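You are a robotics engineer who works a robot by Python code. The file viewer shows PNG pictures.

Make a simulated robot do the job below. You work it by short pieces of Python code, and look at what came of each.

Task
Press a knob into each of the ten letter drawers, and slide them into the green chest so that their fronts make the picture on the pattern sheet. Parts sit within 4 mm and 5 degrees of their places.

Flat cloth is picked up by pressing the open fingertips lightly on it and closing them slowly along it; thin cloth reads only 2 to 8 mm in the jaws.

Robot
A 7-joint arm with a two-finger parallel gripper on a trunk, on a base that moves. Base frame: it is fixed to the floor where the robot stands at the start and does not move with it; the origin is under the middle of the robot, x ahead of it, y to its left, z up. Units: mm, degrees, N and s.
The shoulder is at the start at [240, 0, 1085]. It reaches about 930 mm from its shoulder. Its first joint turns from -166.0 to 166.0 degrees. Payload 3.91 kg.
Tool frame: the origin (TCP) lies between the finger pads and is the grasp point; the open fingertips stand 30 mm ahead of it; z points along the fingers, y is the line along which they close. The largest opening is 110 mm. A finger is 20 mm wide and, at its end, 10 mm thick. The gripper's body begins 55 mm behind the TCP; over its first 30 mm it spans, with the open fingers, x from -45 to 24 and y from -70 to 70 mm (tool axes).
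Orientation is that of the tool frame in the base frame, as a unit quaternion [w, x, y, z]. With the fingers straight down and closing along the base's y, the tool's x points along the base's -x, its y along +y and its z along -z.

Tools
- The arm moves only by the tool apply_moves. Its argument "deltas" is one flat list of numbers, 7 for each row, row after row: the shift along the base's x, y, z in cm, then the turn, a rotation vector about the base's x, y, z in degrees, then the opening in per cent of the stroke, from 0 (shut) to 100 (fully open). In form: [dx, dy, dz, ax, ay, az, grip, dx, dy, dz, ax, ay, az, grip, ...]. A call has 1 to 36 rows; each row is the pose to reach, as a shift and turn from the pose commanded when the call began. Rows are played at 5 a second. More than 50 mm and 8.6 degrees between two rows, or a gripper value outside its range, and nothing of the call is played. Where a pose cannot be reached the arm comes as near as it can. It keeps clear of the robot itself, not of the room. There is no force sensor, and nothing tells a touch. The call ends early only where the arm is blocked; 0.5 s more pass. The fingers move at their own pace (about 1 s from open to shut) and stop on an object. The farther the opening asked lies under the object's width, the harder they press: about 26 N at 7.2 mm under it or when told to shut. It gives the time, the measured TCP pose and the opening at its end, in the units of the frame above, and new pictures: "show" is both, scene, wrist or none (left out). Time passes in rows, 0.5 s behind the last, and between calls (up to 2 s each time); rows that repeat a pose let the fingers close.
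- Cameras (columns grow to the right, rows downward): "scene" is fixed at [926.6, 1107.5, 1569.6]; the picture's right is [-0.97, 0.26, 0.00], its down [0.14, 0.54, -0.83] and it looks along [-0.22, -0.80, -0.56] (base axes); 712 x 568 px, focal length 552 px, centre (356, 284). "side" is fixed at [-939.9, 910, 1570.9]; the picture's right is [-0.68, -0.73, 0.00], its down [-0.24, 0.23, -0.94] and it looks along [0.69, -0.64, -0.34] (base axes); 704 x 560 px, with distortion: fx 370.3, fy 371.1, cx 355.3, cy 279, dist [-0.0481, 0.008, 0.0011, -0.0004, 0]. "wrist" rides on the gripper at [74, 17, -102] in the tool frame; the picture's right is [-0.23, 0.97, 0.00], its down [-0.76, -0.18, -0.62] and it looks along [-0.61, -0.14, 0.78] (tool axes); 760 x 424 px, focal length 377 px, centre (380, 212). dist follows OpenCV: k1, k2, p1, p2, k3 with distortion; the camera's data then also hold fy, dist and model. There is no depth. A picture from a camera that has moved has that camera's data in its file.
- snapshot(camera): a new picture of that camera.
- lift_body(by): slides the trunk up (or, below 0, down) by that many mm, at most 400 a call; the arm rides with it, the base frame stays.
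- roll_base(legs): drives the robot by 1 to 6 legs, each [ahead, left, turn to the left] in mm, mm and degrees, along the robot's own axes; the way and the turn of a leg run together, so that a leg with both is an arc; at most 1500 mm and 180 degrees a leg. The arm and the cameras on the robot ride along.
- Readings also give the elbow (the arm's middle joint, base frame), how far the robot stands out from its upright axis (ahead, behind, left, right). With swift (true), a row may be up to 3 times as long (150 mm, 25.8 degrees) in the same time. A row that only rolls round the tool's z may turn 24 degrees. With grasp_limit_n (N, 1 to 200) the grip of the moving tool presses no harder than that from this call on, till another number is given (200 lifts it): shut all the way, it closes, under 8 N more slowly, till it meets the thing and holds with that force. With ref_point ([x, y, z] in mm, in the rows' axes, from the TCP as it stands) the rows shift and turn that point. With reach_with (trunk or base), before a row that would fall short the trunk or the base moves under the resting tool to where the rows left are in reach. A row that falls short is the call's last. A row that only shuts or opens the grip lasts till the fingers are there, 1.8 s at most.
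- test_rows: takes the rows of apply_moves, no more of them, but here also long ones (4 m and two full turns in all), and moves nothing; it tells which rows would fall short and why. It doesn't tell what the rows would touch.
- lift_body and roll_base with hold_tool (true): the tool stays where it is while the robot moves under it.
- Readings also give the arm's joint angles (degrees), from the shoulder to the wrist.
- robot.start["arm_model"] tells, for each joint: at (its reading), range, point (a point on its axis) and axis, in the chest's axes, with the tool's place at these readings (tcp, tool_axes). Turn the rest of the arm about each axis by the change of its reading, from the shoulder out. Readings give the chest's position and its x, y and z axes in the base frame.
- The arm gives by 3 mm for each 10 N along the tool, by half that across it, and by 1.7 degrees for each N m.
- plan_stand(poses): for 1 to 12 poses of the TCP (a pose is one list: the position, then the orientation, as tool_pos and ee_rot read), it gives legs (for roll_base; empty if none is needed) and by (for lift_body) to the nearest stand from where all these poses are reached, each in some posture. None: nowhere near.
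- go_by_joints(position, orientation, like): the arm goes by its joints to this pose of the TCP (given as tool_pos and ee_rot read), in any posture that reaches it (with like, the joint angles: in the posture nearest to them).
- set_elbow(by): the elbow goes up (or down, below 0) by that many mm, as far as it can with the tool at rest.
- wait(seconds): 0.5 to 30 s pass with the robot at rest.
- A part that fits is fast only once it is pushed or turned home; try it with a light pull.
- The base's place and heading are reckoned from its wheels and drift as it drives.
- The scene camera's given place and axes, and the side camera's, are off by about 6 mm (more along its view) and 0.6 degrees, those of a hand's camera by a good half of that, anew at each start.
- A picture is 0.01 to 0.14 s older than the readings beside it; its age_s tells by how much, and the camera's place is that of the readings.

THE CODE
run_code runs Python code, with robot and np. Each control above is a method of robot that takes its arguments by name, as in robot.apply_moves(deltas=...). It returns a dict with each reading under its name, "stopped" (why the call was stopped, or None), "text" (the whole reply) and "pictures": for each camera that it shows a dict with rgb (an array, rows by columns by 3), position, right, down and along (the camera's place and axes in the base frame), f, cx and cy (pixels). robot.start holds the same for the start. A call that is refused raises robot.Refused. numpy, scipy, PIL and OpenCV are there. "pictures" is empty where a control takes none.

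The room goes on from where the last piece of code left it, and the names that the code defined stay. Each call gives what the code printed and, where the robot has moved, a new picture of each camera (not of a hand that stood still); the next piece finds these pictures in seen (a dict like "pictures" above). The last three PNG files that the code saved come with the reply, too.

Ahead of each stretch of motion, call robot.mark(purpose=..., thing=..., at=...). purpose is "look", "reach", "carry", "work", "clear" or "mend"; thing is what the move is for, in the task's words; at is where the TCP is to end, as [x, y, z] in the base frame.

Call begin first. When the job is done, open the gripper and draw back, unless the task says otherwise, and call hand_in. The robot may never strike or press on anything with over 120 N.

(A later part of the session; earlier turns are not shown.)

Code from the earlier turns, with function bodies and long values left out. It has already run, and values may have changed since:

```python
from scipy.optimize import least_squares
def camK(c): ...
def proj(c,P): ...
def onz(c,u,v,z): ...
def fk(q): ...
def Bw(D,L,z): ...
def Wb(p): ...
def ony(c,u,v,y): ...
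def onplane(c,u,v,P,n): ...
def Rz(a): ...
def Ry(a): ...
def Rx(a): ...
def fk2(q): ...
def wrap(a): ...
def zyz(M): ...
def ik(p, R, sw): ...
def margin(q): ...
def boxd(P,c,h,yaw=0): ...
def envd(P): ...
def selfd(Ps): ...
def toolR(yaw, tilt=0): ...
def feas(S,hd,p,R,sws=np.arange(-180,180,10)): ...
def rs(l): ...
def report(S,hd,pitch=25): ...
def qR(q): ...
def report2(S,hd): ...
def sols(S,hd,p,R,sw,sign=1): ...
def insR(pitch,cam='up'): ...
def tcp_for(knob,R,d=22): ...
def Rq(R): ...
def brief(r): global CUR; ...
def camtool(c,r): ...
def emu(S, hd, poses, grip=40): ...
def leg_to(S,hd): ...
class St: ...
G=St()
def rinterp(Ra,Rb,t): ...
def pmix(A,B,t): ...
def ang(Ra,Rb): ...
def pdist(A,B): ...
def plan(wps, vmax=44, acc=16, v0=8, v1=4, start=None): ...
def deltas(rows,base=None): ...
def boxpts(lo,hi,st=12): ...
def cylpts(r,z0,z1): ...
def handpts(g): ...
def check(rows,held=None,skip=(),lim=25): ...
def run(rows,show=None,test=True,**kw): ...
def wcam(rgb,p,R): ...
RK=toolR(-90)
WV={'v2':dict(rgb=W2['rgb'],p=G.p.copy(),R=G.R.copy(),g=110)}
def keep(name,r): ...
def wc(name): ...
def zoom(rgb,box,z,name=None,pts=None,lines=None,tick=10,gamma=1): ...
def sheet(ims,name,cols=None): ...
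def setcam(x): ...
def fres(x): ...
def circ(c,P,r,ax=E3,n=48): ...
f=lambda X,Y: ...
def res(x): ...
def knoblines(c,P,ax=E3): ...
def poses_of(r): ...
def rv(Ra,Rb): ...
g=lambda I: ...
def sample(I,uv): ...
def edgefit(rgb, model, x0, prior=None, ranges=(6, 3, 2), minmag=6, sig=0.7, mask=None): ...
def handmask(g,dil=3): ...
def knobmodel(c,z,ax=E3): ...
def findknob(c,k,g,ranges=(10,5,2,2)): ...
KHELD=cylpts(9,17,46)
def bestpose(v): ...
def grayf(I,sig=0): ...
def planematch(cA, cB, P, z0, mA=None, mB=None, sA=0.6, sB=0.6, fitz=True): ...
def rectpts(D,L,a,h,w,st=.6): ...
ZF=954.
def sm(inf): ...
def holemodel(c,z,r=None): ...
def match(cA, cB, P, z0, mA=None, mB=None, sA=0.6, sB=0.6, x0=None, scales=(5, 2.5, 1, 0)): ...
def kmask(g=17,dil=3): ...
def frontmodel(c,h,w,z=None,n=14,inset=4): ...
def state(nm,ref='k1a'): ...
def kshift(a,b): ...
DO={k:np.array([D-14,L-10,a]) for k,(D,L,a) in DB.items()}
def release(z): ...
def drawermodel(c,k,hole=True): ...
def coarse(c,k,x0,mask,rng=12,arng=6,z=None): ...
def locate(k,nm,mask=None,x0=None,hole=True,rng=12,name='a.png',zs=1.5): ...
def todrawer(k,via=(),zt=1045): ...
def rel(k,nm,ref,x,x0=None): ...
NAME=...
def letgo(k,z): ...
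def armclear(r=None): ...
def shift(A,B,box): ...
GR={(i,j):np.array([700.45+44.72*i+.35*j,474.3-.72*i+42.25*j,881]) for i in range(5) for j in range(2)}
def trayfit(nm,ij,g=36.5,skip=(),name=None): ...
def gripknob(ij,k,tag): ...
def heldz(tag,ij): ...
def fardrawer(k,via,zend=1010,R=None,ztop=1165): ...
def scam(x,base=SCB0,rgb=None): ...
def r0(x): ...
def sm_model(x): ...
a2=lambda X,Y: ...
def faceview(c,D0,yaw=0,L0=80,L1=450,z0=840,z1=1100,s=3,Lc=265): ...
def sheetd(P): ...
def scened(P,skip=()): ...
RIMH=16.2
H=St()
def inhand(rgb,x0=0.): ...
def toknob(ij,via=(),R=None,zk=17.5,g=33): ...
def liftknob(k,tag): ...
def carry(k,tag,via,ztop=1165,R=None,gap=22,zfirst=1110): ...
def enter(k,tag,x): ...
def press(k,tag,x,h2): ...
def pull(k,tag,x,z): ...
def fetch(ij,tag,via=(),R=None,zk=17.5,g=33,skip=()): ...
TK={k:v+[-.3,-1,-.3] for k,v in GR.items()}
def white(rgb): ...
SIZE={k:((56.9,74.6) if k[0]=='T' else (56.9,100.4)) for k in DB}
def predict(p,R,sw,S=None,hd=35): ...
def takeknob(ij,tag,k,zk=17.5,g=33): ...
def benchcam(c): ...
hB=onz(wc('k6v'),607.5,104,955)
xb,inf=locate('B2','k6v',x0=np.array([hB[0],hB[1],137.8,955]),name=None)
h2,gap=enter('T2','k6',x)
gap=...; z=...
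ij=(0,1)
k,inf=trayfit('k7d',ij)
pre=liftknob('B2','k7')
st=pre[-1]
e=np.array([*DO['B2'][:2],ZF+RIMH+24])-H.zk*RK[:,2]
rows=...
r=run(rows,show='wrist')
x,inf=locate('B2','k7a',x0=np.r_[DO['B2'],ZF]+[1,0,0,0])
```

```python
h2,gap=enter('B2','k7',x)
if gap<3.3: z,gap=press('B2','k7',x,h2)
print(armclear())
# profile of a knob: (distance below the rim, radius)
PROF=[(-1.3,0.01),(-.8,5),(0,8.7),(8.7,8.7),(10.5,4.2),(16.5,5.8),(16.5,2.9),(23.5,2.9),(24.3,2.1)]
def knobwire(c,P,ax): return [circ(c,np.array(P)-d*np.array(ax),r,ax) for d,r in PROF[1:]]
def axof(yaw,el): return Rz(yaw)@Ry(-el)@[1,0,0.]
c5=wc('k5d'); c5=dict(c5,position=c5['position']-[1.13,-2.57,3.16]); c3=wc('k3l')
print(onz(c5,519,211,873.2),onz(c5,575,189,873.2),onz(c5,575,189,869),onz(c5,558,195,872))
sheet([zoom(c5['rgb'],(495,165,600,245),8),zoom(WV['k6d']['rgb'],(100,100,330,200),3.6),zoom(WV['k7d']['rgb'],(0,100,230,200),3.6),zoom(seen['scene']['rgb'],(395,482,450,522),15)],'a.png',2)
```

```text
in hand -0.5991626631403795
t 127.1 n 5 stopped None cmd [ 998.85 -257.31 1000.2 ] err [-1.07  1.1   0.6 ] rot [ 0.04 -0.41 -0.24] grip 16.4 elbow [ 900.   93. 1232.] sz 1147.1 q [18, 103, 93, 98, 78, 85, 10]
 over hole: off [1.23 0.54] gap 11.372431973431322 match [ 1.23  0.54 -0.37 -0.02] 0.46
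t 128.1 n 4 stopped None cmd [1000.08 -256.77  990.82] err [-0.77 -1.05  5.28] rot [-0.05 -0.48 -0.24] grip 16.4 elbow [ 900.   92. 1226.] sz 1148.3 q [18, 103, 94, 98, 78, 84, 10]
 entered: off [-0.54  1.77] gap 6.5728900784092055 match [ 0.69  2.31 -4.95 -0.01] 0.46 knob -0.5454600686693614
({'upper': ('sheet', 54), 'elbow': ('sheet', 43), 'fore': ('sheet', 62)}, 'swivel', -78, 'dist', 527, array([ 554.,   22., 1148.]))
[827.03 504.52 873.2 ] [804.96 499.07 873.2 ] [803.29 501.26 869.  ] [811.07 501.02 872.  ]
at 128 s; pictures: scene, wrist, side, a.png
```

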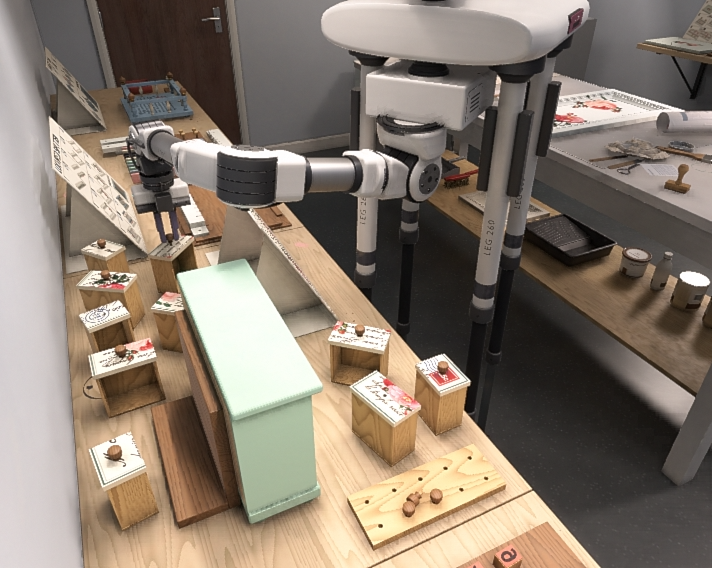

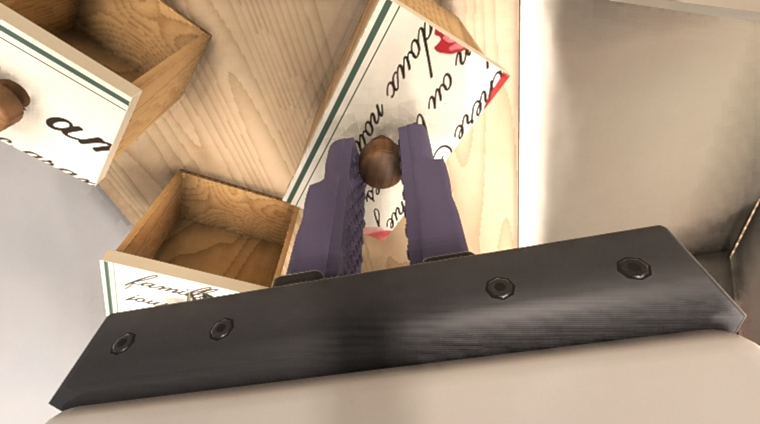

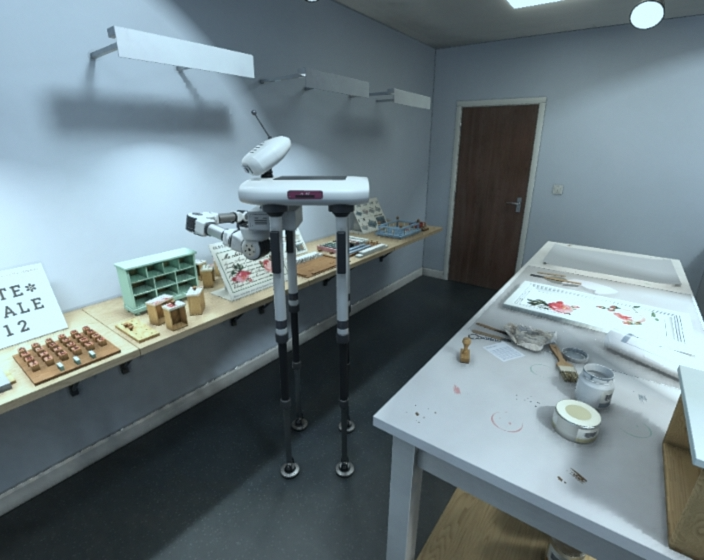

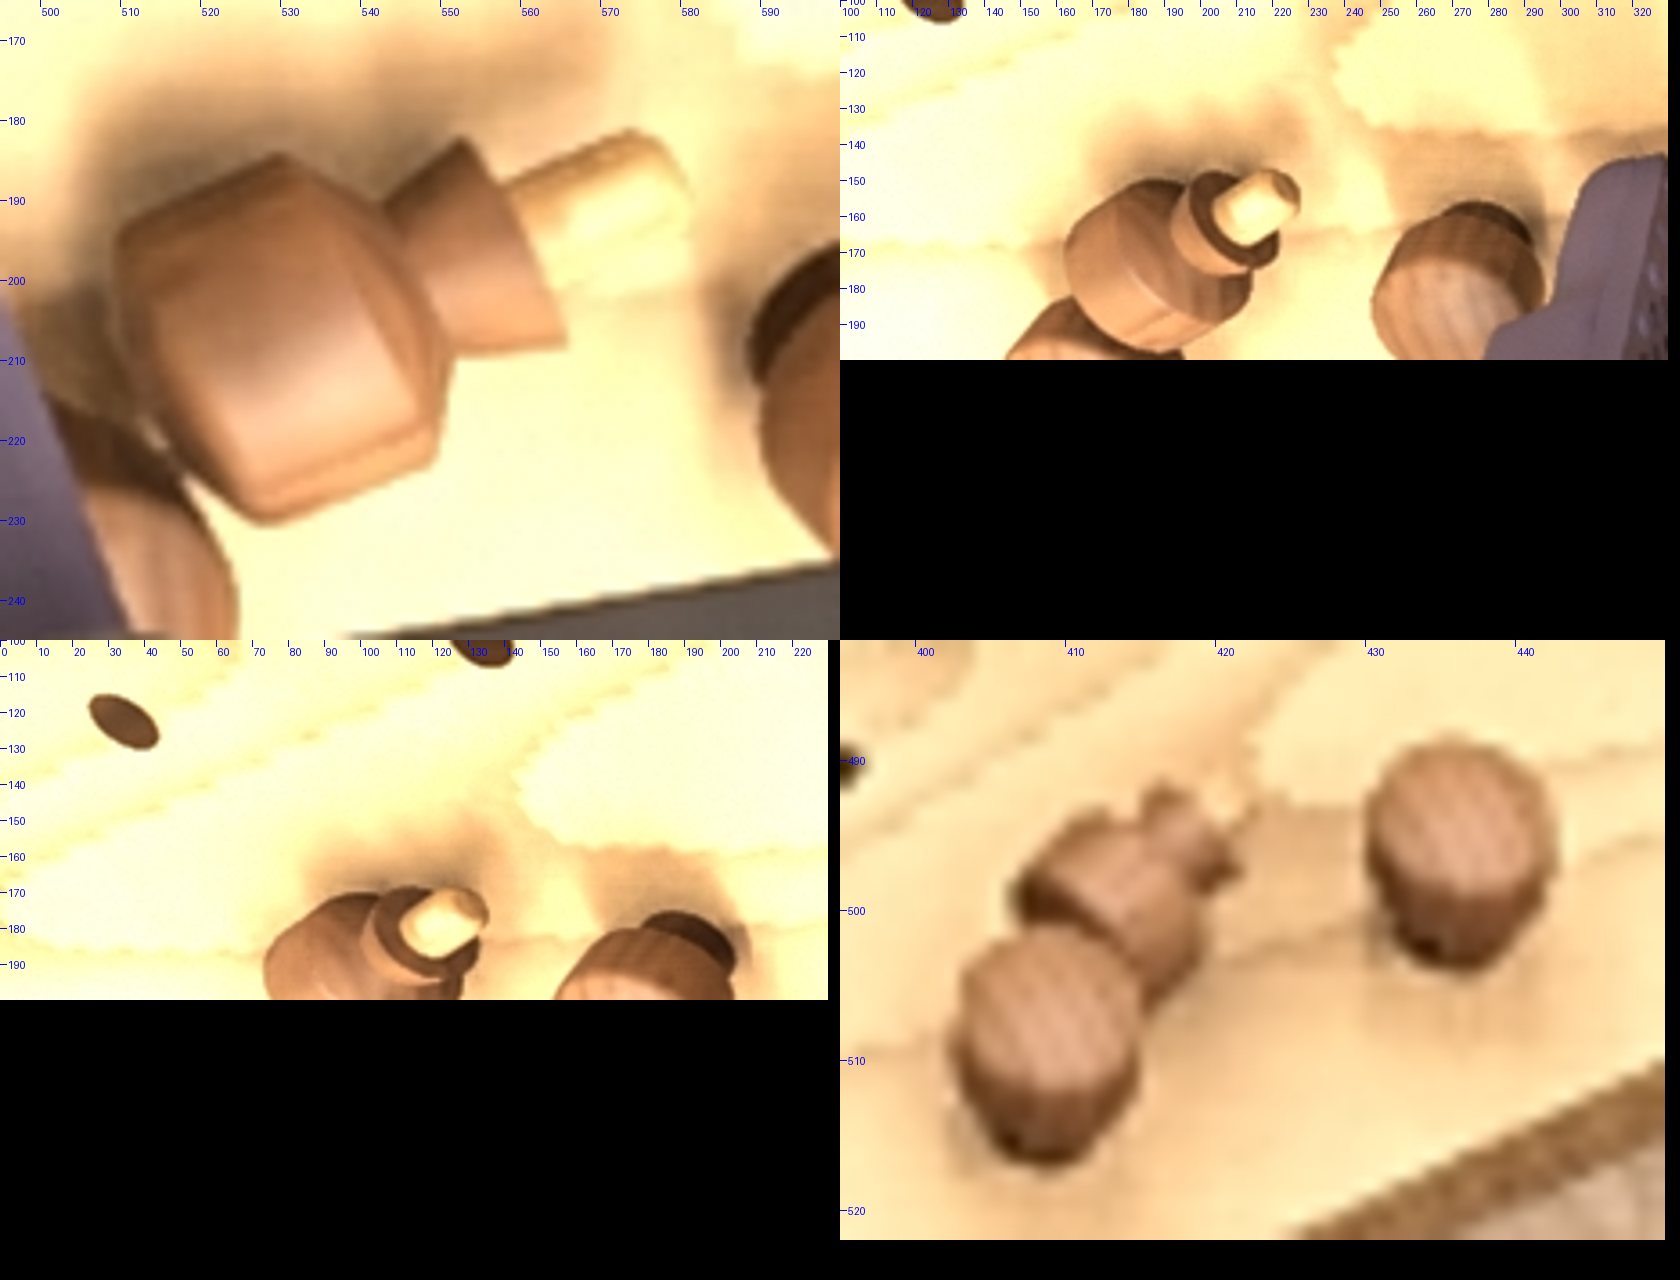

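```python
def enter2(k,tag,x,h,gap0=13,tries=3):
    R=G.R; off=H.off
    for i in range(tries):
        q=h+[0,0,RIMH]-off; dz=G.p[2]-q[2]
        top=max(min(dz,gap0),11.5)
        rows=[(np.array([G.p[0],G.p[1],q[2]+9.5]),R,0)] if dz<8 else []
        if dz>top+8: rows+=plan([(q+[0,0,top+2],R,0)],vmax=12,v0=6,v1=4)
        else: rows+=[(q+[0,0,top],R,0)]
        rows+=[(q+[0,0,(top+9.3)/2],R,0),(q+[0,0,9.3],R,0)]
        r=run(rows,show='wrist'); keep(tag+'b',r)
        h,d,e=rel(k,tag+'b',tag+'a',x); o=h[:2]-(G.p+off)[:2]; print(' over hole: off',o,'gap',(G.p+off)[2]-h[2]-RIMH,'match',d,e); assert e<.6 and np.linalg.norm(o)<4.5
        if np.linalg.norm(o)<1.1: break
    q=h+[0,0,RIMH]-off; q[:2]-=.3*o
    robot.mark(purpose='work',thing='press the knob into the drawer '+NAME[k],at=Bw(*q).tolist())
    r=run([(q+[0,0,z],R,0) for z in (7.5,5,2.5)],show='wrist'); keep(tag+'c',r)
    h2,d,e=rel(k,tag+'c',tag+'a',x); gap=(G.p+off)[2]-h2[2]-RIMH
    print(' entered: off',h2[:2]-(G.p+off)[:2],'gap',gap,'match',d,e,'knob',inhand(WV[tag+'c']['rgb'],H.kx)[0])
    return h2,gap
def enter(k,tag,x):
    H.kx,pk=inhand(WV[tag+'a']['rgb'],H.kx); H.off=G.R@pk; print(' in hand',H.kx)
    return enter2(k,tag,x,np.array([x[0],x[1],x[3]]))
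robot.mark(purpose='mend',thing='line the peg up with the hole again',at=Bw(*G.p).tolist())
h=h2.copy(); h[2]=954.9
h2,gap=enter2('B2','k7',x,h)
if gap<3.8: z,gap=press('B2','k7',x,h2)
```

```text
t 129.1 n 4 stopped None cmd [ 999.54 -255.    998.24] err [-0.62  1.02  0.96] rot [ 0.04 -0.41 -0.24] grip 16.4 elbow [ 900.   93. 1231.] sz 1148.0 q [17, 103, 94, 98, 78, 85, 11]
 over hole: off [-0.09 -1.2 ] gap 9.763085240650685 match [ 0.59  1.11 -0.72 -0.02] 0.49
t 130.2 n 3 stopped None cmd [ 999.44 -256.2   997.78] err [-3.39 -0.5   1.82] rot [ 0.04 -0.41 -0.24] grip 16.4 elbow [ 900.   89. 1228.] sz 1148.1 q [18, 103, 94, 98, 78, 85, 10]
 over hole: off [2.12 1.19] gap 9.30784746284819 match [ 2.71  2.3  -0.73  0.01] 0.49
t 131.1 n 3 stopped None cmd [1001.56 -255.01  997.77] err [-1.56  1.94  0.93] rot [ 0.04 -0.41 -0.24] grip 16.4 elbow [ 897.   95. 1229.] sz 1148.1 q [18, 103, 94, 98, 78, 85, 11]
 over hole: off [-1.1  -1.42] gap 9.508134569136747 match [ 1.61  0.88 -0.94  0.02] 0.43
t 132.2 n 3 stopped None cmd [1000.79 -256.01  990.76] err [-0.57  0.86  1.04] rot [ 0.04 -0.41 -0.24] grip 16.4 elbow [ 902.   90. 1226.] sz 1148.2 q [18, 103, 94, 98, 78, 84, 11]
 entered: off [-1.11 -1.14] gap 2.31676076170395 match [ 0.84  0.17 -0.75  0.01] 0.48 knob -0.5490364353083285
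t 133.0 n 3 stopped None cmd [1000.79 -256.01  982.94] err [-1.54  1.15  4.66] rot [ 0.04 -0.41 -0.24] grip 16.4 elbow [ 900.   92. 1222.] sz 1148.0 q [18, 102, 94, 98, 79, 84, 10]
 pressed: gap -1.2347154921487338 overtravel 4.26528450785122 match [ 1.41  0.19 -5.02 -0.  ] 0.51 knob -0.5458587462068815
at 133 s; pictures: scene, wrist, side, b.png
```

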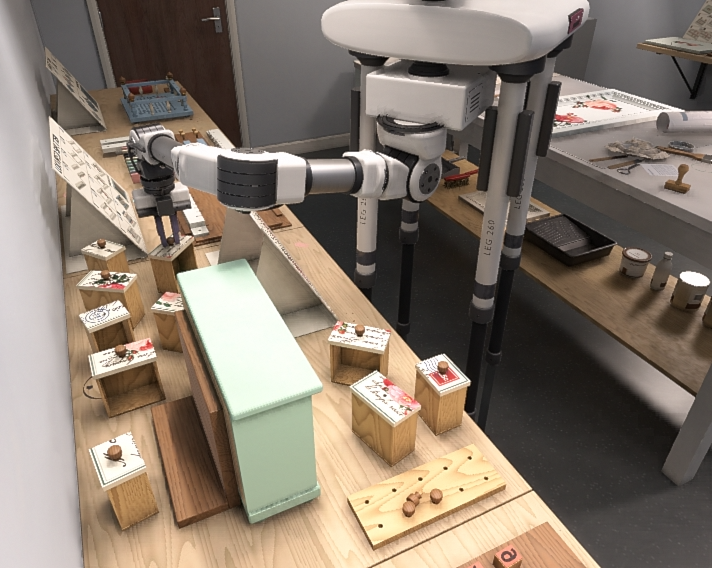

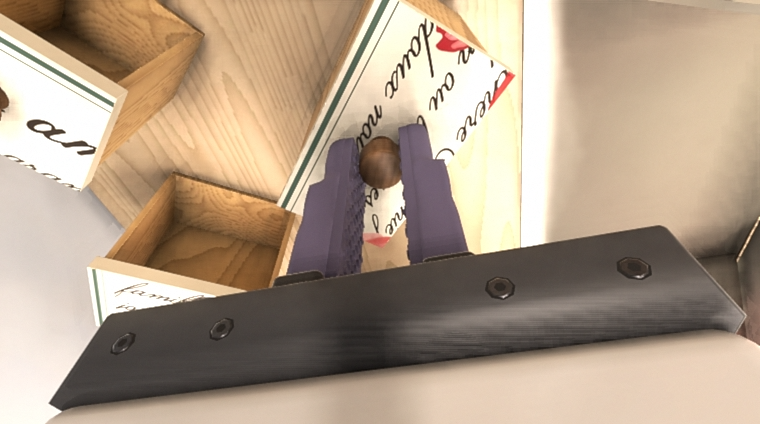

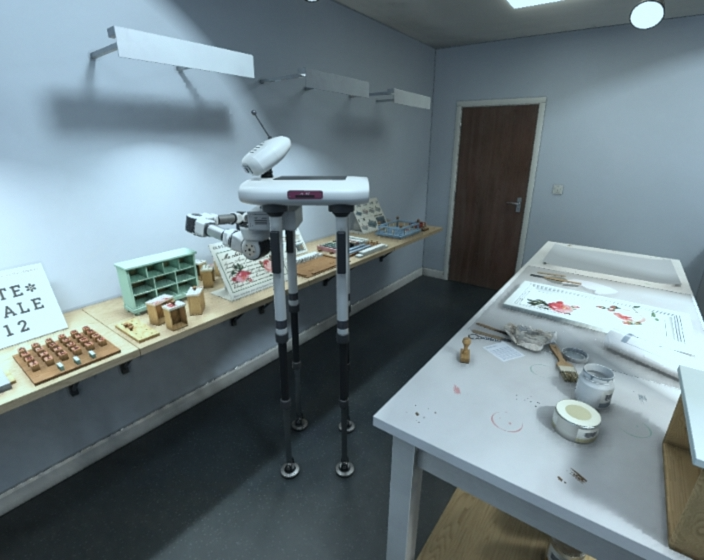

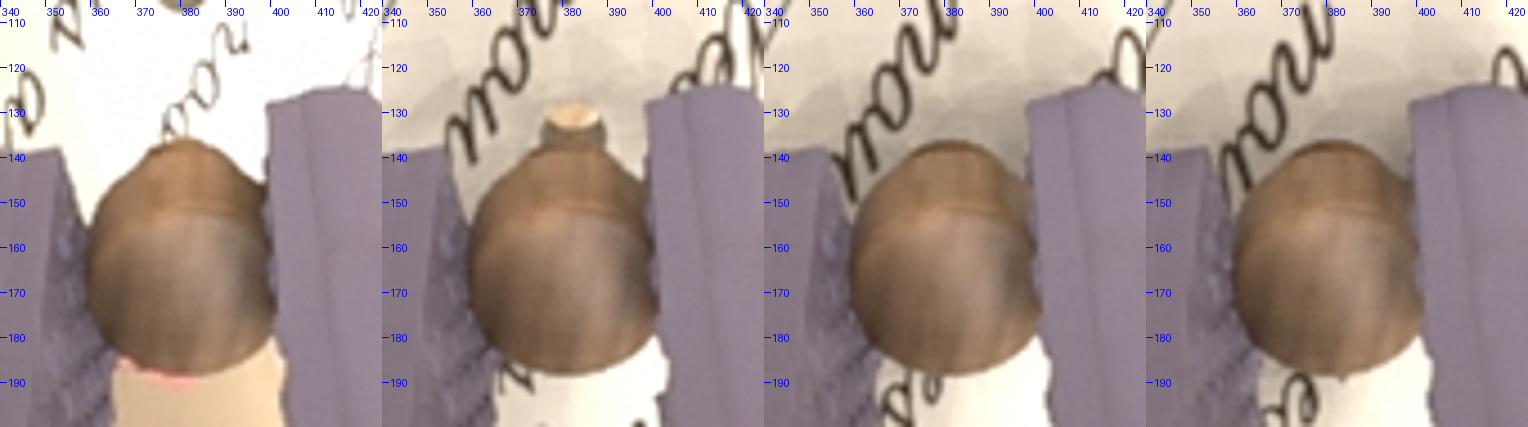

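```python
def enter(k,tag,x):
    R=G.R; H.kx,pk=inhand(WV[tag+'a']['rgb'],H.kx); off=H.off=R@pk; print(' in hand',H.kx)
    h0=np.array([x[0],x[1],x[3]]); q=h0+[0,0,RIMH]-off
    rows=plan([(q+[0,0,15],R,0,4),(q+[0,0,10],R,0)],vmax=10,v0=5,v1=2.5)
    r=run(rows,show='wrist'); keep(tag+'b',r)
    h,d,e=rel(k,tag+'b',tag+'a',x); o=h[:2]-(G.p+off)[:2]; print(' over hole: off',o,'gap',(G.p+off)[2]-h[2]-RIMH,'match',d,e); assert e<.6 and np.linalg.norm(o)<4.5
    q=h+[0,0,RIMH]-off; q[:2]-=.35*o
    robot.mark(purpose='work',thing='press the knob into the drawer '+NAME[k],at=Bw(*q).tolist())
    r=run([(q+[0,0,z],R,0) for z in (8.5,6.5,4.5,2.5)],show='wrist'); keep(tag+'c',r)
    h2,d,e=rel(k,tag+'c',tag+'a',x); gap=(G.p+off)[2]-h2[2]-RIMH
    print(' entered: off',h2[:2]-(G.p+off)[:2],'gap',gap,'match',d,e,'knob',inhand(WV[tag+'c']['rgb'],H.kx)[0])
    return h2,gap
letgo('B2',z)
ij=(2,1); R=toolR(-60); robot.mark(purpose='reach',thing='next knob',at=Bw(*TK[ij][:2],899).tolist())
k=TK[ij]+[0,0,18.5]
rows=plan([((G.p[0],G.p[1],1150),RK,33,80),((985,40,1190),toolR(-82),30,120),((880,330,1175),toolR(-70),28,120),((k[0],k[1],1080),R,28,100),(k,R,28)]); print(len(rows),check(rows[2:],skip=('table',)))
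r=run(rows,show='wrist'); keep('k8d',r)
k,inf=trayfit('k8d',ij,g=31,name='a.png')
```

```text
t 133.9 n 2 stopped None cmd [1000.79 -256.01  987.21] err [-1.3   0.8   0.29] rot [ 0.22 -0.26 -0.24] grip 36.4 elbow [ 900.   89. 1226.] sz 1149.4 q [18, 102, 94, 98, 78, 84, 10]
30 {'B2': (21, 0), 'tray': (4, 27)}
t 140.2 n 30 stopped None cmd [789.94 514.11 899.2 ] err [-1.97  1.15  1.  ] rot [ 0.28 -0.2  -0.09] grip 31.5 elbow [ 458.  369. 1139.] sz 1151.1 q [-76, 88, 95, 93, 92, 85, 78]
tray [ 0.39 -1.28 -0.49] {'n': 209, 'N': 352, 'med': 0.51, 'inl': 137} knob [790.58 513.22 880.51] off [ 0.64 -0.89] {'n': 46, 'N': 56, 'med': 0.13, 'inl': 35}
at 140 s; pictures: scene, wrist, side, a.png
```

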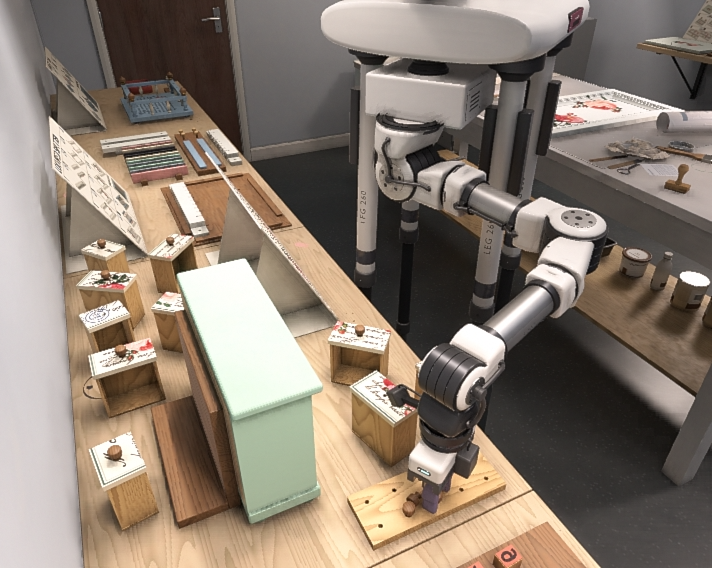

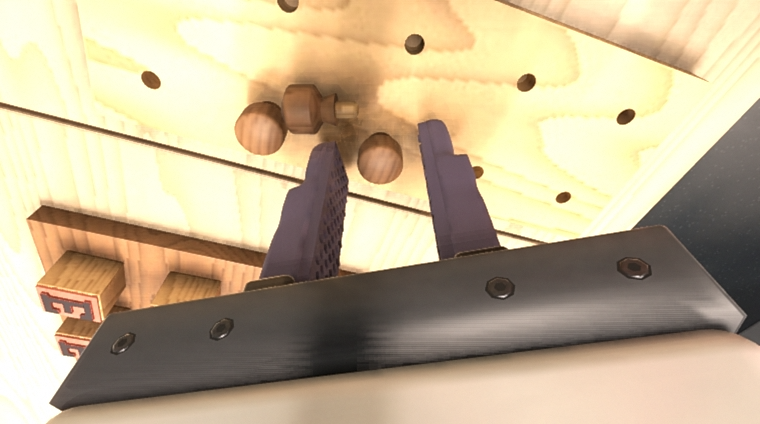

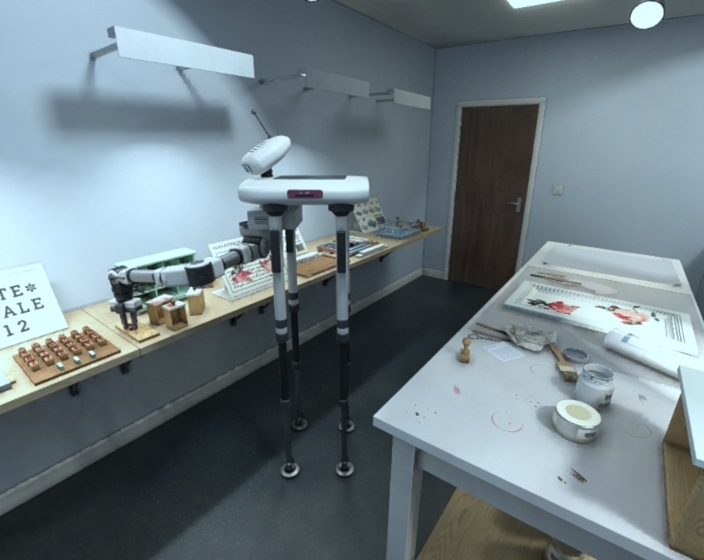

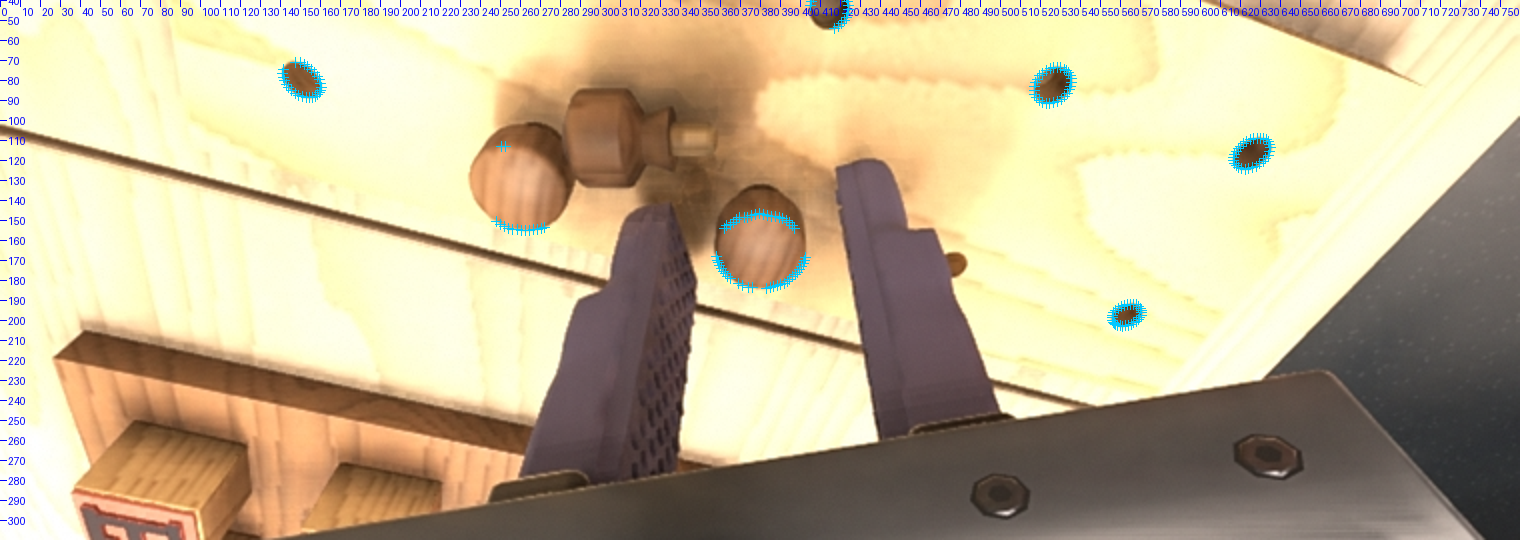

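```python
takeknob(ij,'k8',k,g=28)
DO['T3'][:2]+=[-1.5,1]
carry('T3','k8',[(900,330,1180)],ztop=1150,gap=25)
x,inf=locate('T3','k8a')
```

```text
t 140.9 n 2 stopped None cmd [790.58 513.22 898.01] err [-1.27  2.7  -0.21] rot [ 0.31 -0.36 -0.14] grip 16.4 elbow [ 457.  370. 1137.] sz 1151.2 q [-76, 88, 95, 93, 92, 85, 78]
in hand z 16.490983923122826 x 0.3167124806145767 {'n': 195, 'N': 296, 'med': 0.5, 'inl': 128}
clear {'wall': (24, 26), 'T3': (12, 29)}
t 147.2 n 30 stopped None cmd [1163.76  -44.66 1011.69] err [-1.63  2.76  0.21] rot [ 0.31 -0.36 -0.14] grip 16.4 elbow [ 872.  174. 1229.] sz 1150.2 q [4, 103, 97, 75, 76, 87, 18]
({'upper': ('sheet', 96), 'elbow': ('chest', 80), 'fore': ('wall', 41)}, 'swivel', -76, 'dist', 614, array([ 554.,   21., 1150.]))
T3 front [1164.26  -46.91  100.21  952.49] {'n': 47, 'N': 114, 'med': 0.49, 'inl': 30}
at 147 s; pictures: scene, wrist, side, a.png
```

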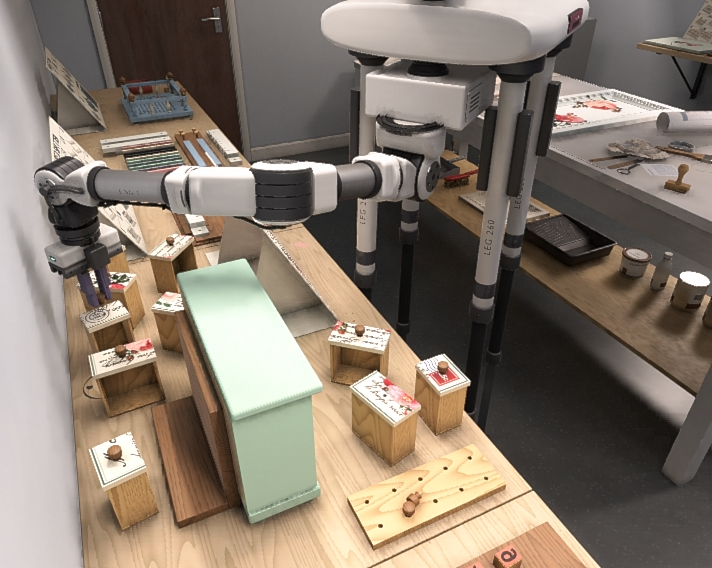

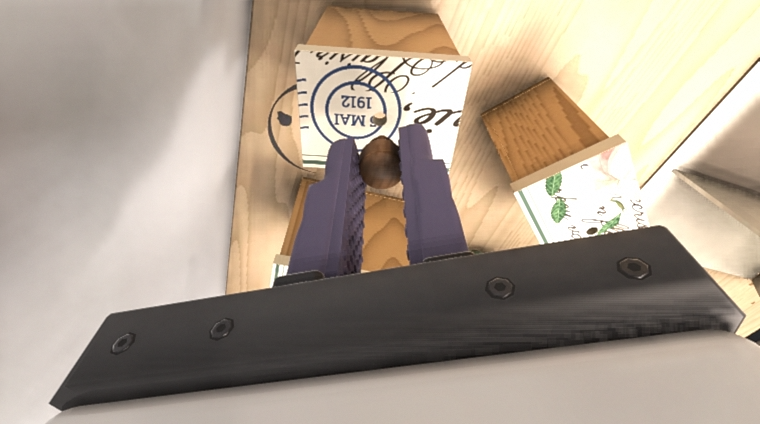

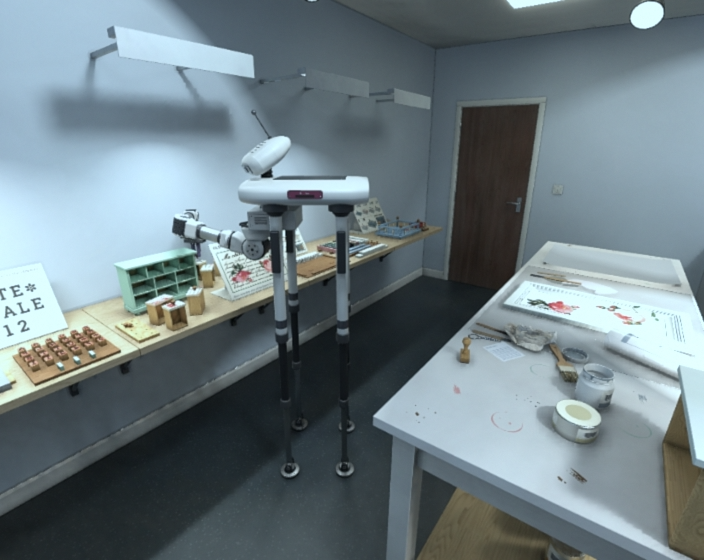

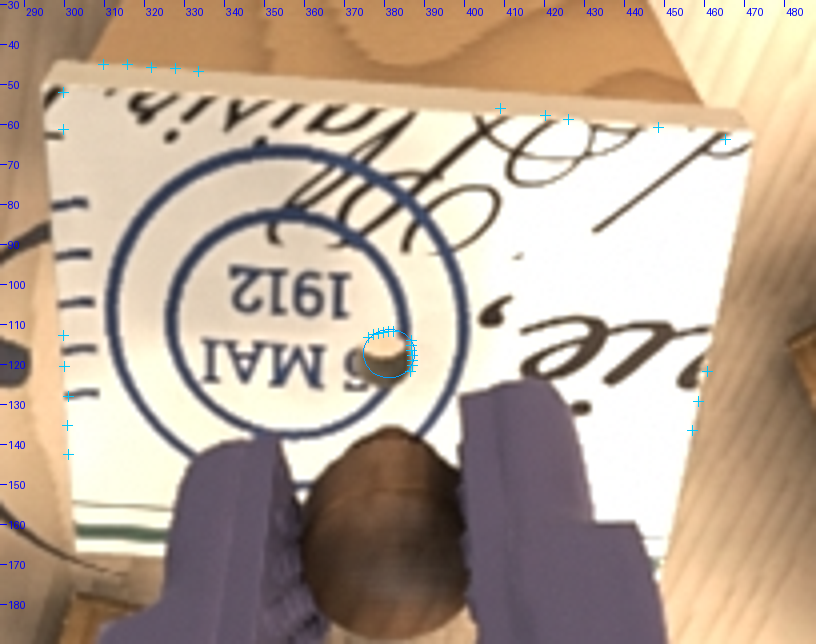

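```python
def fromcorners(k,nm,obs,x0):
    c=wc(nm); h,w=SIZE[k]
    def res(x): return np.ravel([proj(c,Rz(x[2])@[a*h/2,b*w/2,0]+[x[0],x[1],x[3]])-uv for (a,b),uv in obs])
    s=least_squares(res,x0); print('corners',s.x,np.abs(s.fun).max().round(1)); return s.x
x0=fromcorners('T3','k8a',[((-1,-1),(294.5,49.5)),((-1,1),(472.5,62)),((1,-1),(303,167.5)),((0,0),(380.5,119))],x)
x,inf=locate('T3','k8a',x0=x0)
hb=onz(wc('k8a'),592,231,954.5); print(hb,DO['B3'])
x3,inf=locate('B3','k8a',x0=np.array([hb[0],hb[1],-131.5,954.5]),name='b.png')
```

```text
corners [1164.65  -46.22  103.05  953.35] 0.4
T3 front [1164.54  -46.37  102.89  953.38] {'n': 61, 'N': 114, 'med': 0.37, 'inl': 41}
[1028.11  -16.21  954.5 ] [1028.68  -15.19 -131.47]
B3 front [1028.36  -16.47 -130.23  954.86] {'n': 52, 'N': 114, 'med': 0.13, 'inl': 50}
at 147 s; pictures: a.png, b.png
```

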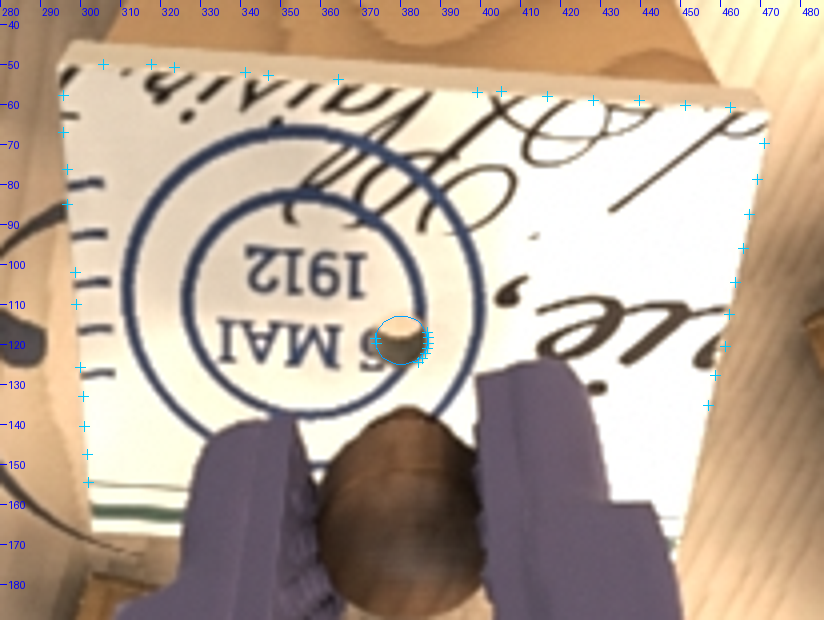

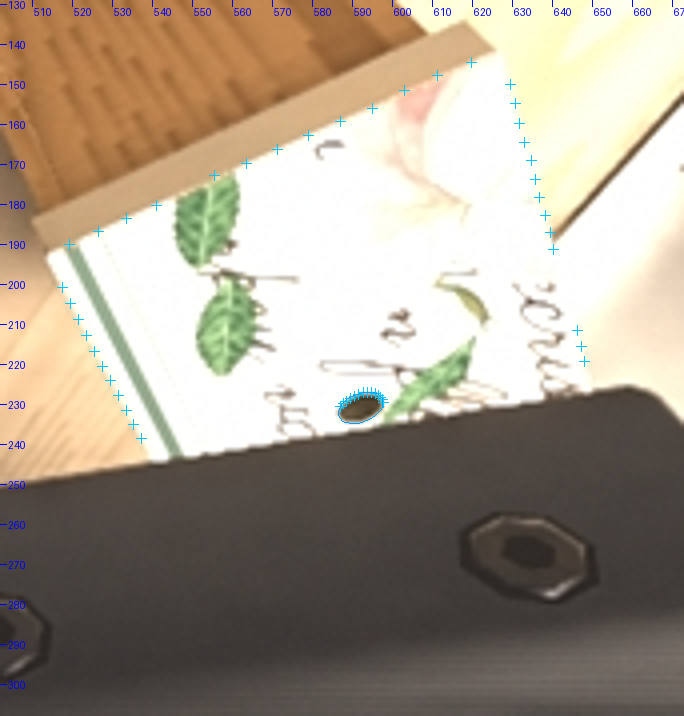

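```python
DO['B3']=x3[:3].copy()
h2,gap=enter('T3','k8',x)
if gap<4: z,gap=press('T3','k8',x,h2)
```

```text
in hand 0.2726706637811527
t 148.2 n 3 stopped None cmd [1164.41  -46.14  996.07] err [-1.28  0.9  -0.17] rot [ 0.31 -0.36 -0.14] grip 16.4 elbow [ 875.  173. 1221.] sz 1150.2 q [4, 102, 98, 75, 77, 86, 17]
 over hole: off [-0.52 -0.3 ] gap 8.93365414514965 match [-0.52 -0.3   1.07 -0.02] 0.4
t 149.2 n 4 stopped None cmd [1164.07  -46.33  989.64] err [-2.15  0.1   0.56] rot [ 0.31 -0.36 -0.14] grip 16.4 elbow [ 876.  173. 1216.] sz 1150.1 q [4, 102, 98, 76, 77, 85, 17]
 entered: off [-0.26 -0.32] gap 2.628940270592512 match [-0.6  -0.51  0.94  0.18] 0.44 knob 0.36381761986082606
t 150.0 n 3 stopped None cmd [1164.07  -46.33  981.51] err [-1.06  0.5   6.89] rot [ 0.33 -0.52 -0.09] grip 16.4 elbow [ 876.  171. 1216.] sz 1149.7 q [4, 102, 98, 75, 77, 85, 17]
 pressed: gap 1.0142193346549 overtravel 6.514219334654854 match [-0.96 -0.27 -5.58 -0.15] 0.45 knob 0.43805910929507436
at 150 s; pictures: scene, wrist, side, b.png
```

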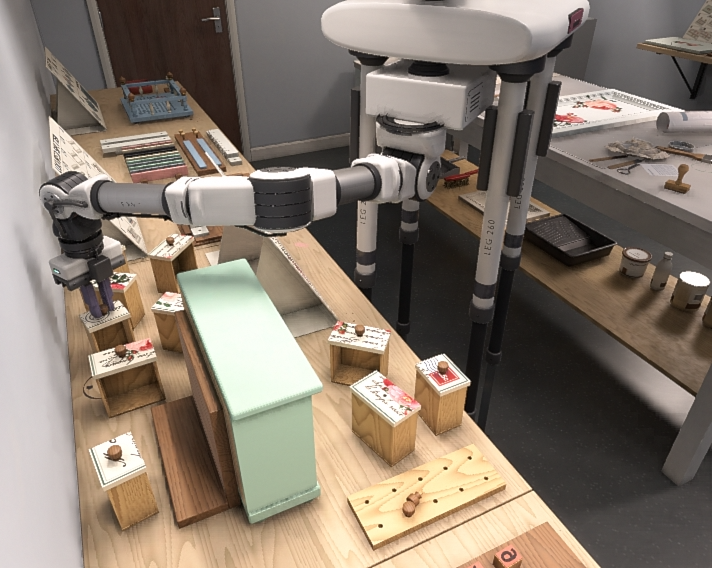

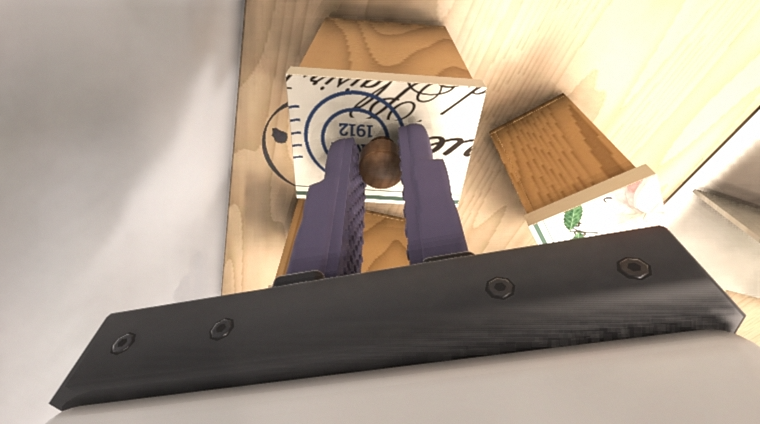

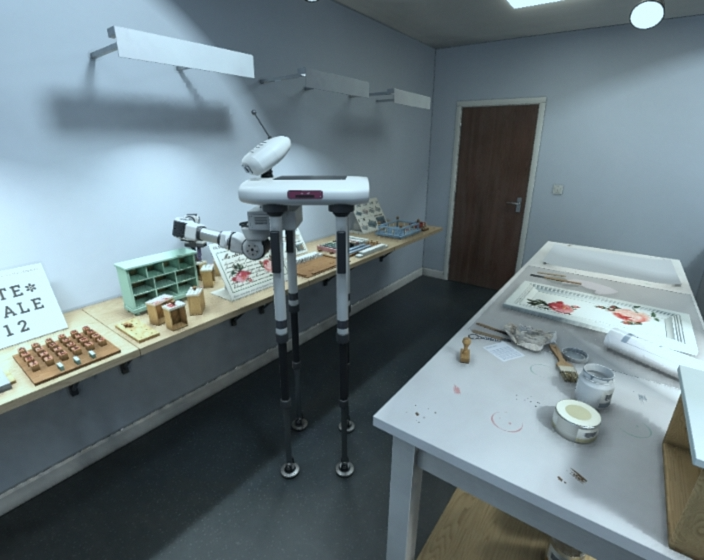

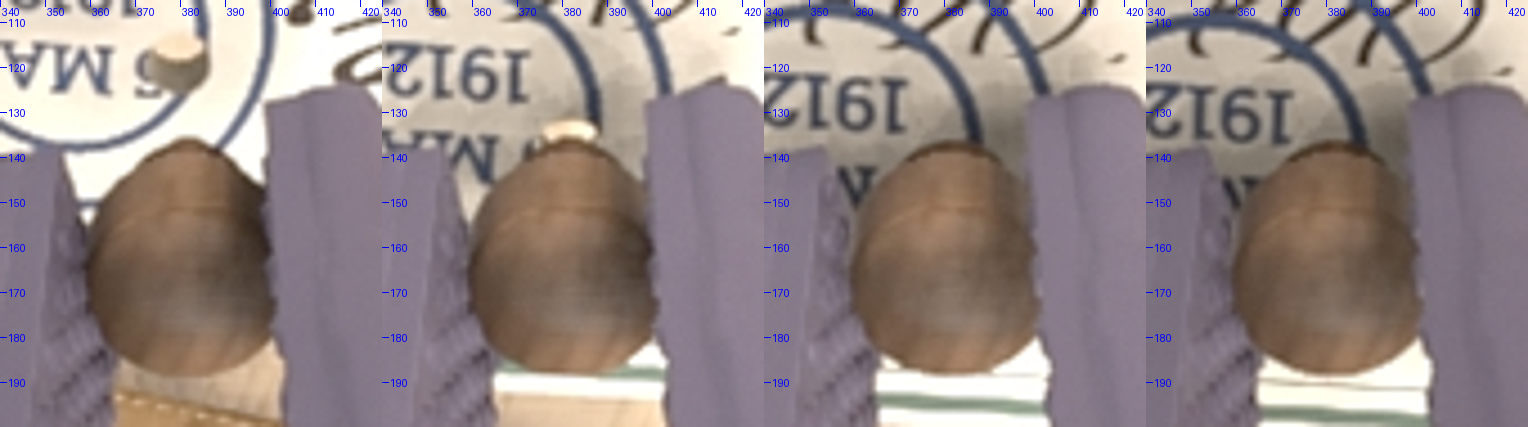

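```python
c8=wc('k8d'); c8=dict(c8,position=c8['position']-[.39,-1.28,-.49])
LP=np.array([827.0,504.5,873.2]); LA=axof(13.8,0)
ims=[zoom(c8['rgb'],(225,70,375,165),5.5,lines=knobwire(c8,LP,LA)+knoblines(c8,GR[(3,1)])),zoom(c5['rgb'],(480,160,630,255),5.5,lines=knobwire(c5,LP,LA))]; sheet(ims,'b.png')
letgo('T3',z)
ij=(3,1); R=toolR(-142); robot.mark(purpose='reach',thing='next knob',at=Bw(*TK[ij][:2],899).tolist())
k=GR[ij]+[.5,-1,36]
rows=plan([((G.p[0],G.p[1],1150),G.R,33,80),((920,340,1175),toolR(-115),28,120),((k[0],k[1],1080),R,28,100),(k,R,28)]); print(len(rows),check(rows[2:],skip=('table',)))
r=run(rows,show='wrist'); keep('k9d',r)
k,inf=trayfit('k9d',ij,g=31,name='a.png')
```

```text
t 150.9 n 2 stopped None cmd [1164.07  -46.33  988.02] err [-2.34 -0.38  1.88] rot [-0.04 -0.25 -0.09] grip 36.3 elbow [ 877.  175. 1216.] sz 1149.9 q [4, 102, 98, 76, 77, 85, 17]
25 {'wall': (24, 0), 'T3': (22, 0), 'chest': (21, 14), 'tray': (22, 22)}
t 156.2 n 25 stopped None cmd [835.46 513.39 917.  ] err [-0.86  0.9  -1.9 ] rot [-0.28 -0.3  -0.13] grip 31.2 elbow [ 499.  377. 1129.] sz 1150.0 q [-70, 87, 91, 88, 93, 89, 159]
tray [-0.35  0.51  1.09] {'n': 111, 'N': 326, 'med': 0.34, 'inl': 85} knob [835.6  515.24 882.09] off [0.14 1.85] {'n': 53, 'N': 56, 'med': 0.13, 'inl': 47}
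at 156 s; pictures: scene, wrist, side, b.png, a.png
```

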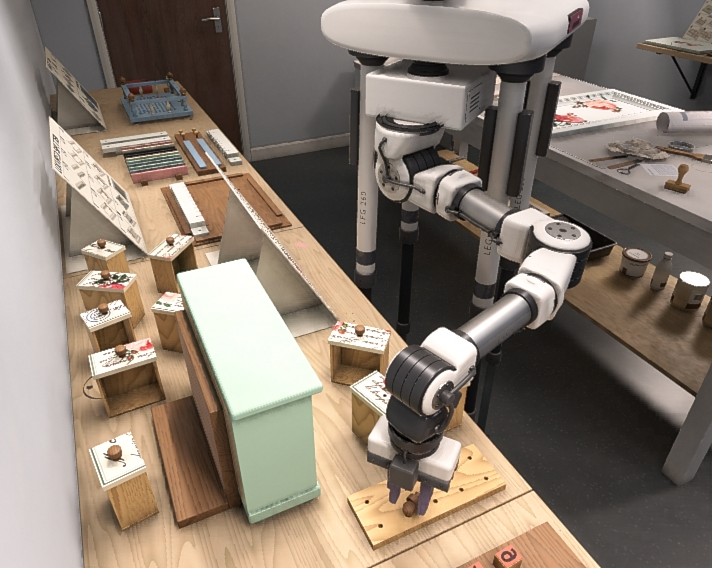

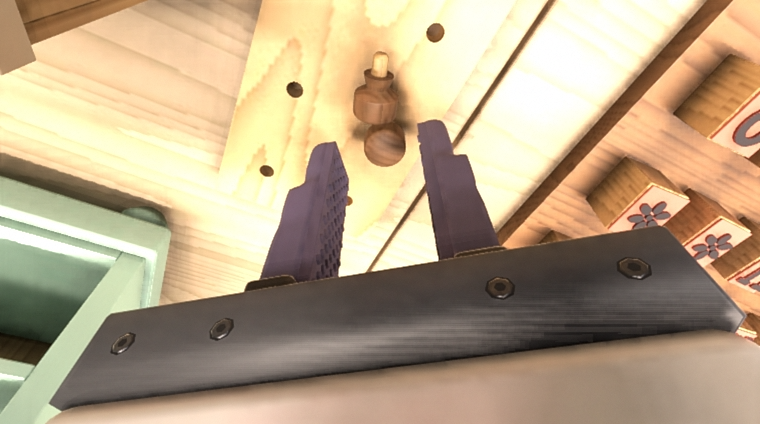

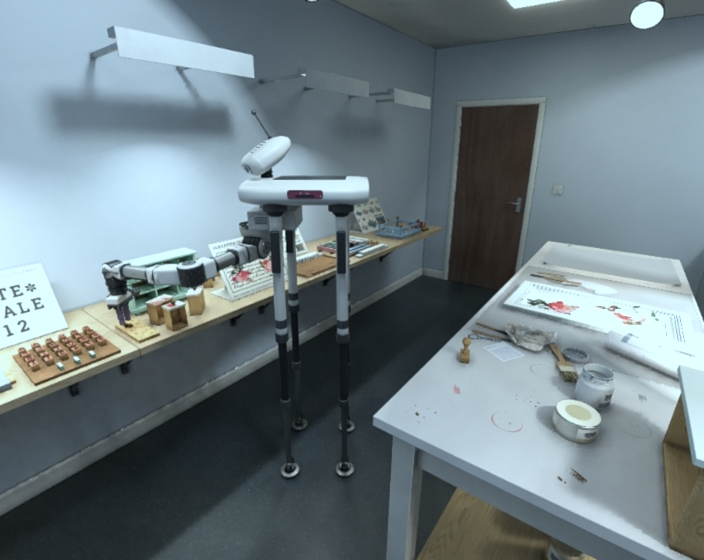

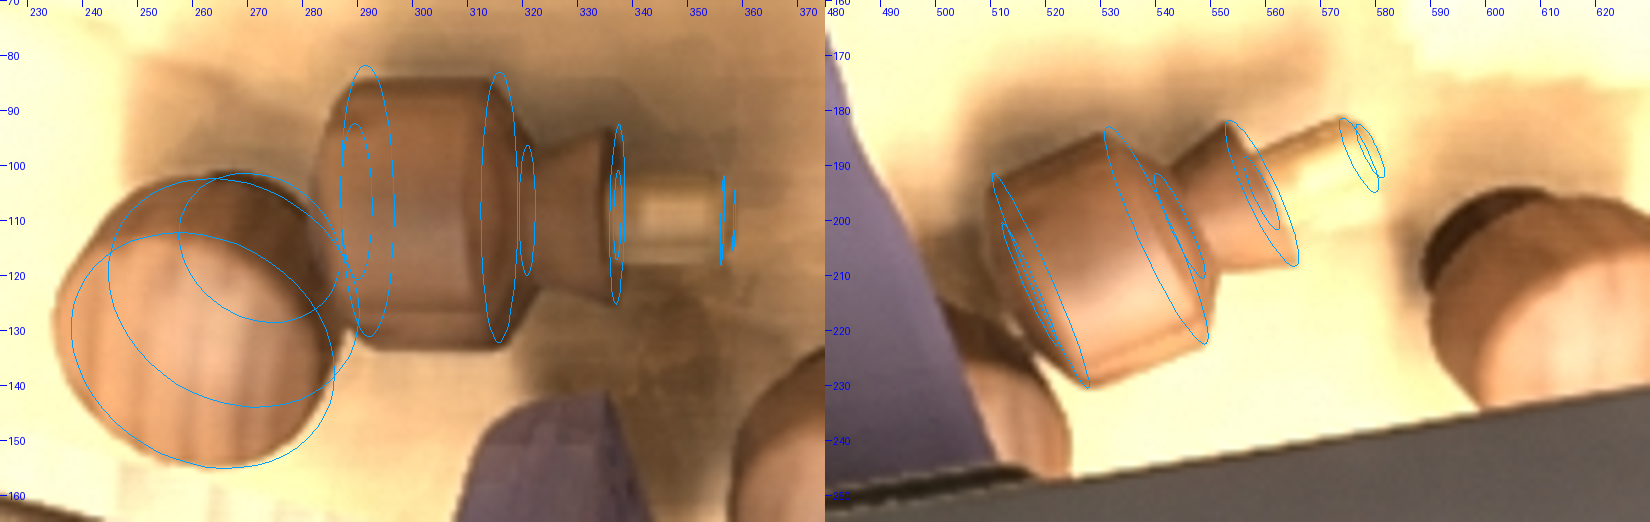

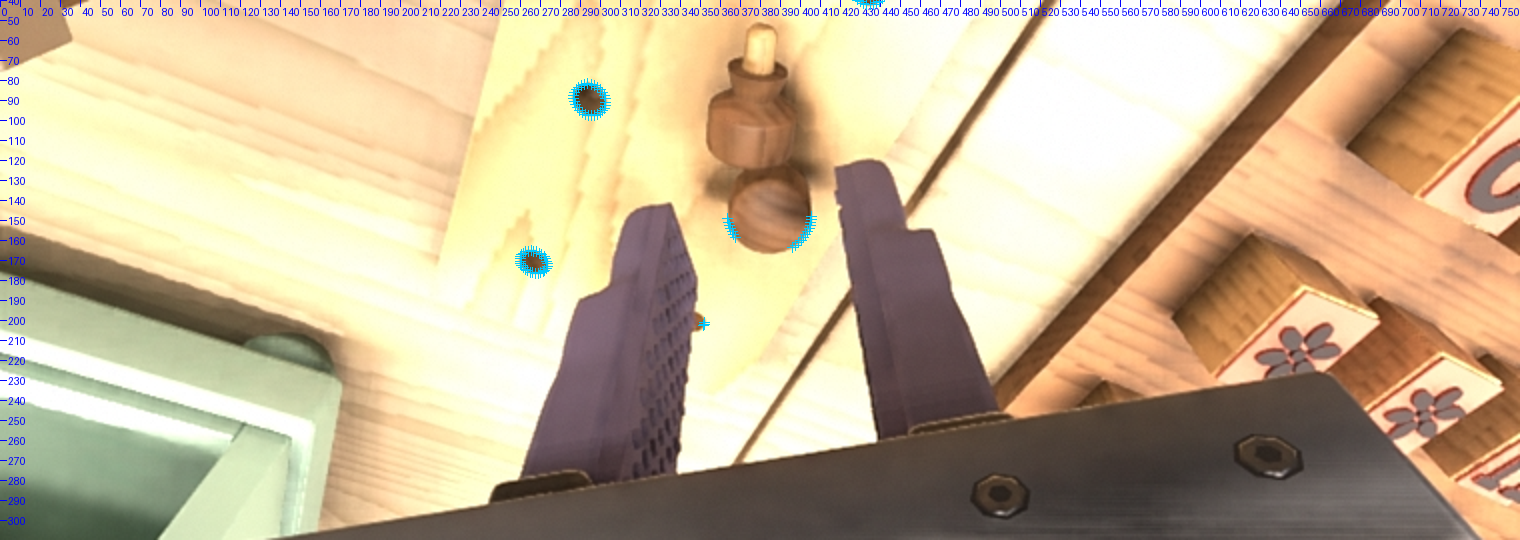

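```python
k[2]=881.3
p=k+[0,0,17.5]
r=run([(p+[0,0,10],R,28),(p+[0,0,3],R,28),(p,R,28)],show='wrist'); keep('k9e',r)
k,inf=trayfit('k9e',ij,g=31)
takeknob(ij,'k9',k,g=28)
r=run(liftknob('B3','k9'),show='wrist'); keep('k9l',r)
cc=wcam(None,np.zeros(3),np.eye(3)); H.kx,pk=inhand(WV['k9l']['rgb'],H.kx)
sheet([zoom(WV[n]['rgb'],(340,105,425,200),7,gamma=.7,lines=knobwire(cc,pk,H.ax)[1:] if n=='k9l' else None) for n in ('k9g','k9l')],'a.png')
```

```text
t 157.2 n 3 stopped None cmd [835.6  515.24 898.8 ] err [ 0.14  0.76 -0.5 ] rot [-0.28 -0.3  -0.13] grip 31.2 elbow [ 499.  379. 1120.] sz 1150.0 q [-69, 86, 92, 87, 94, 88, 159]
tray [ 0.06 -0.03  1.76] {'n': 92, 'N': 326, 'med': 0.37, 'inl': 63} knob [835.13 514.45 882.76] off [-0.47 -0.8 ] {'n': 50, 'N': 56, 'med': 0.25, 'inl': 40}
t 157.8 n 2 stopped None cmd [835.13 514.45 900.26] err [ 0.6  -0.07  0.04] rot [-0.28 -0.3  -0.13] grip 16.4 elbow [ 501.  379. 1123.] sz 1150.0 q [-70, 86, 92, 87, 94, 88, 159]
in hand z 19.793162840468085 x -0.9014598639371817 {'n': 87, 'N': 270, 'med': 0.34, 'inl': 75}
t 159.1 n 4 stopped None cmd [835.13 514.45 918.26] err [-0.73  2.01 -0.66] rot [-0.28 -0.3  -0.13] grip 16.3 elbow [ 498.  380. 1130.] sz 1150.0 q [-70, 87, 91, 88, 93, 89, 159]
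at 159 s; pictures: scene, wrist, side, a.png
```

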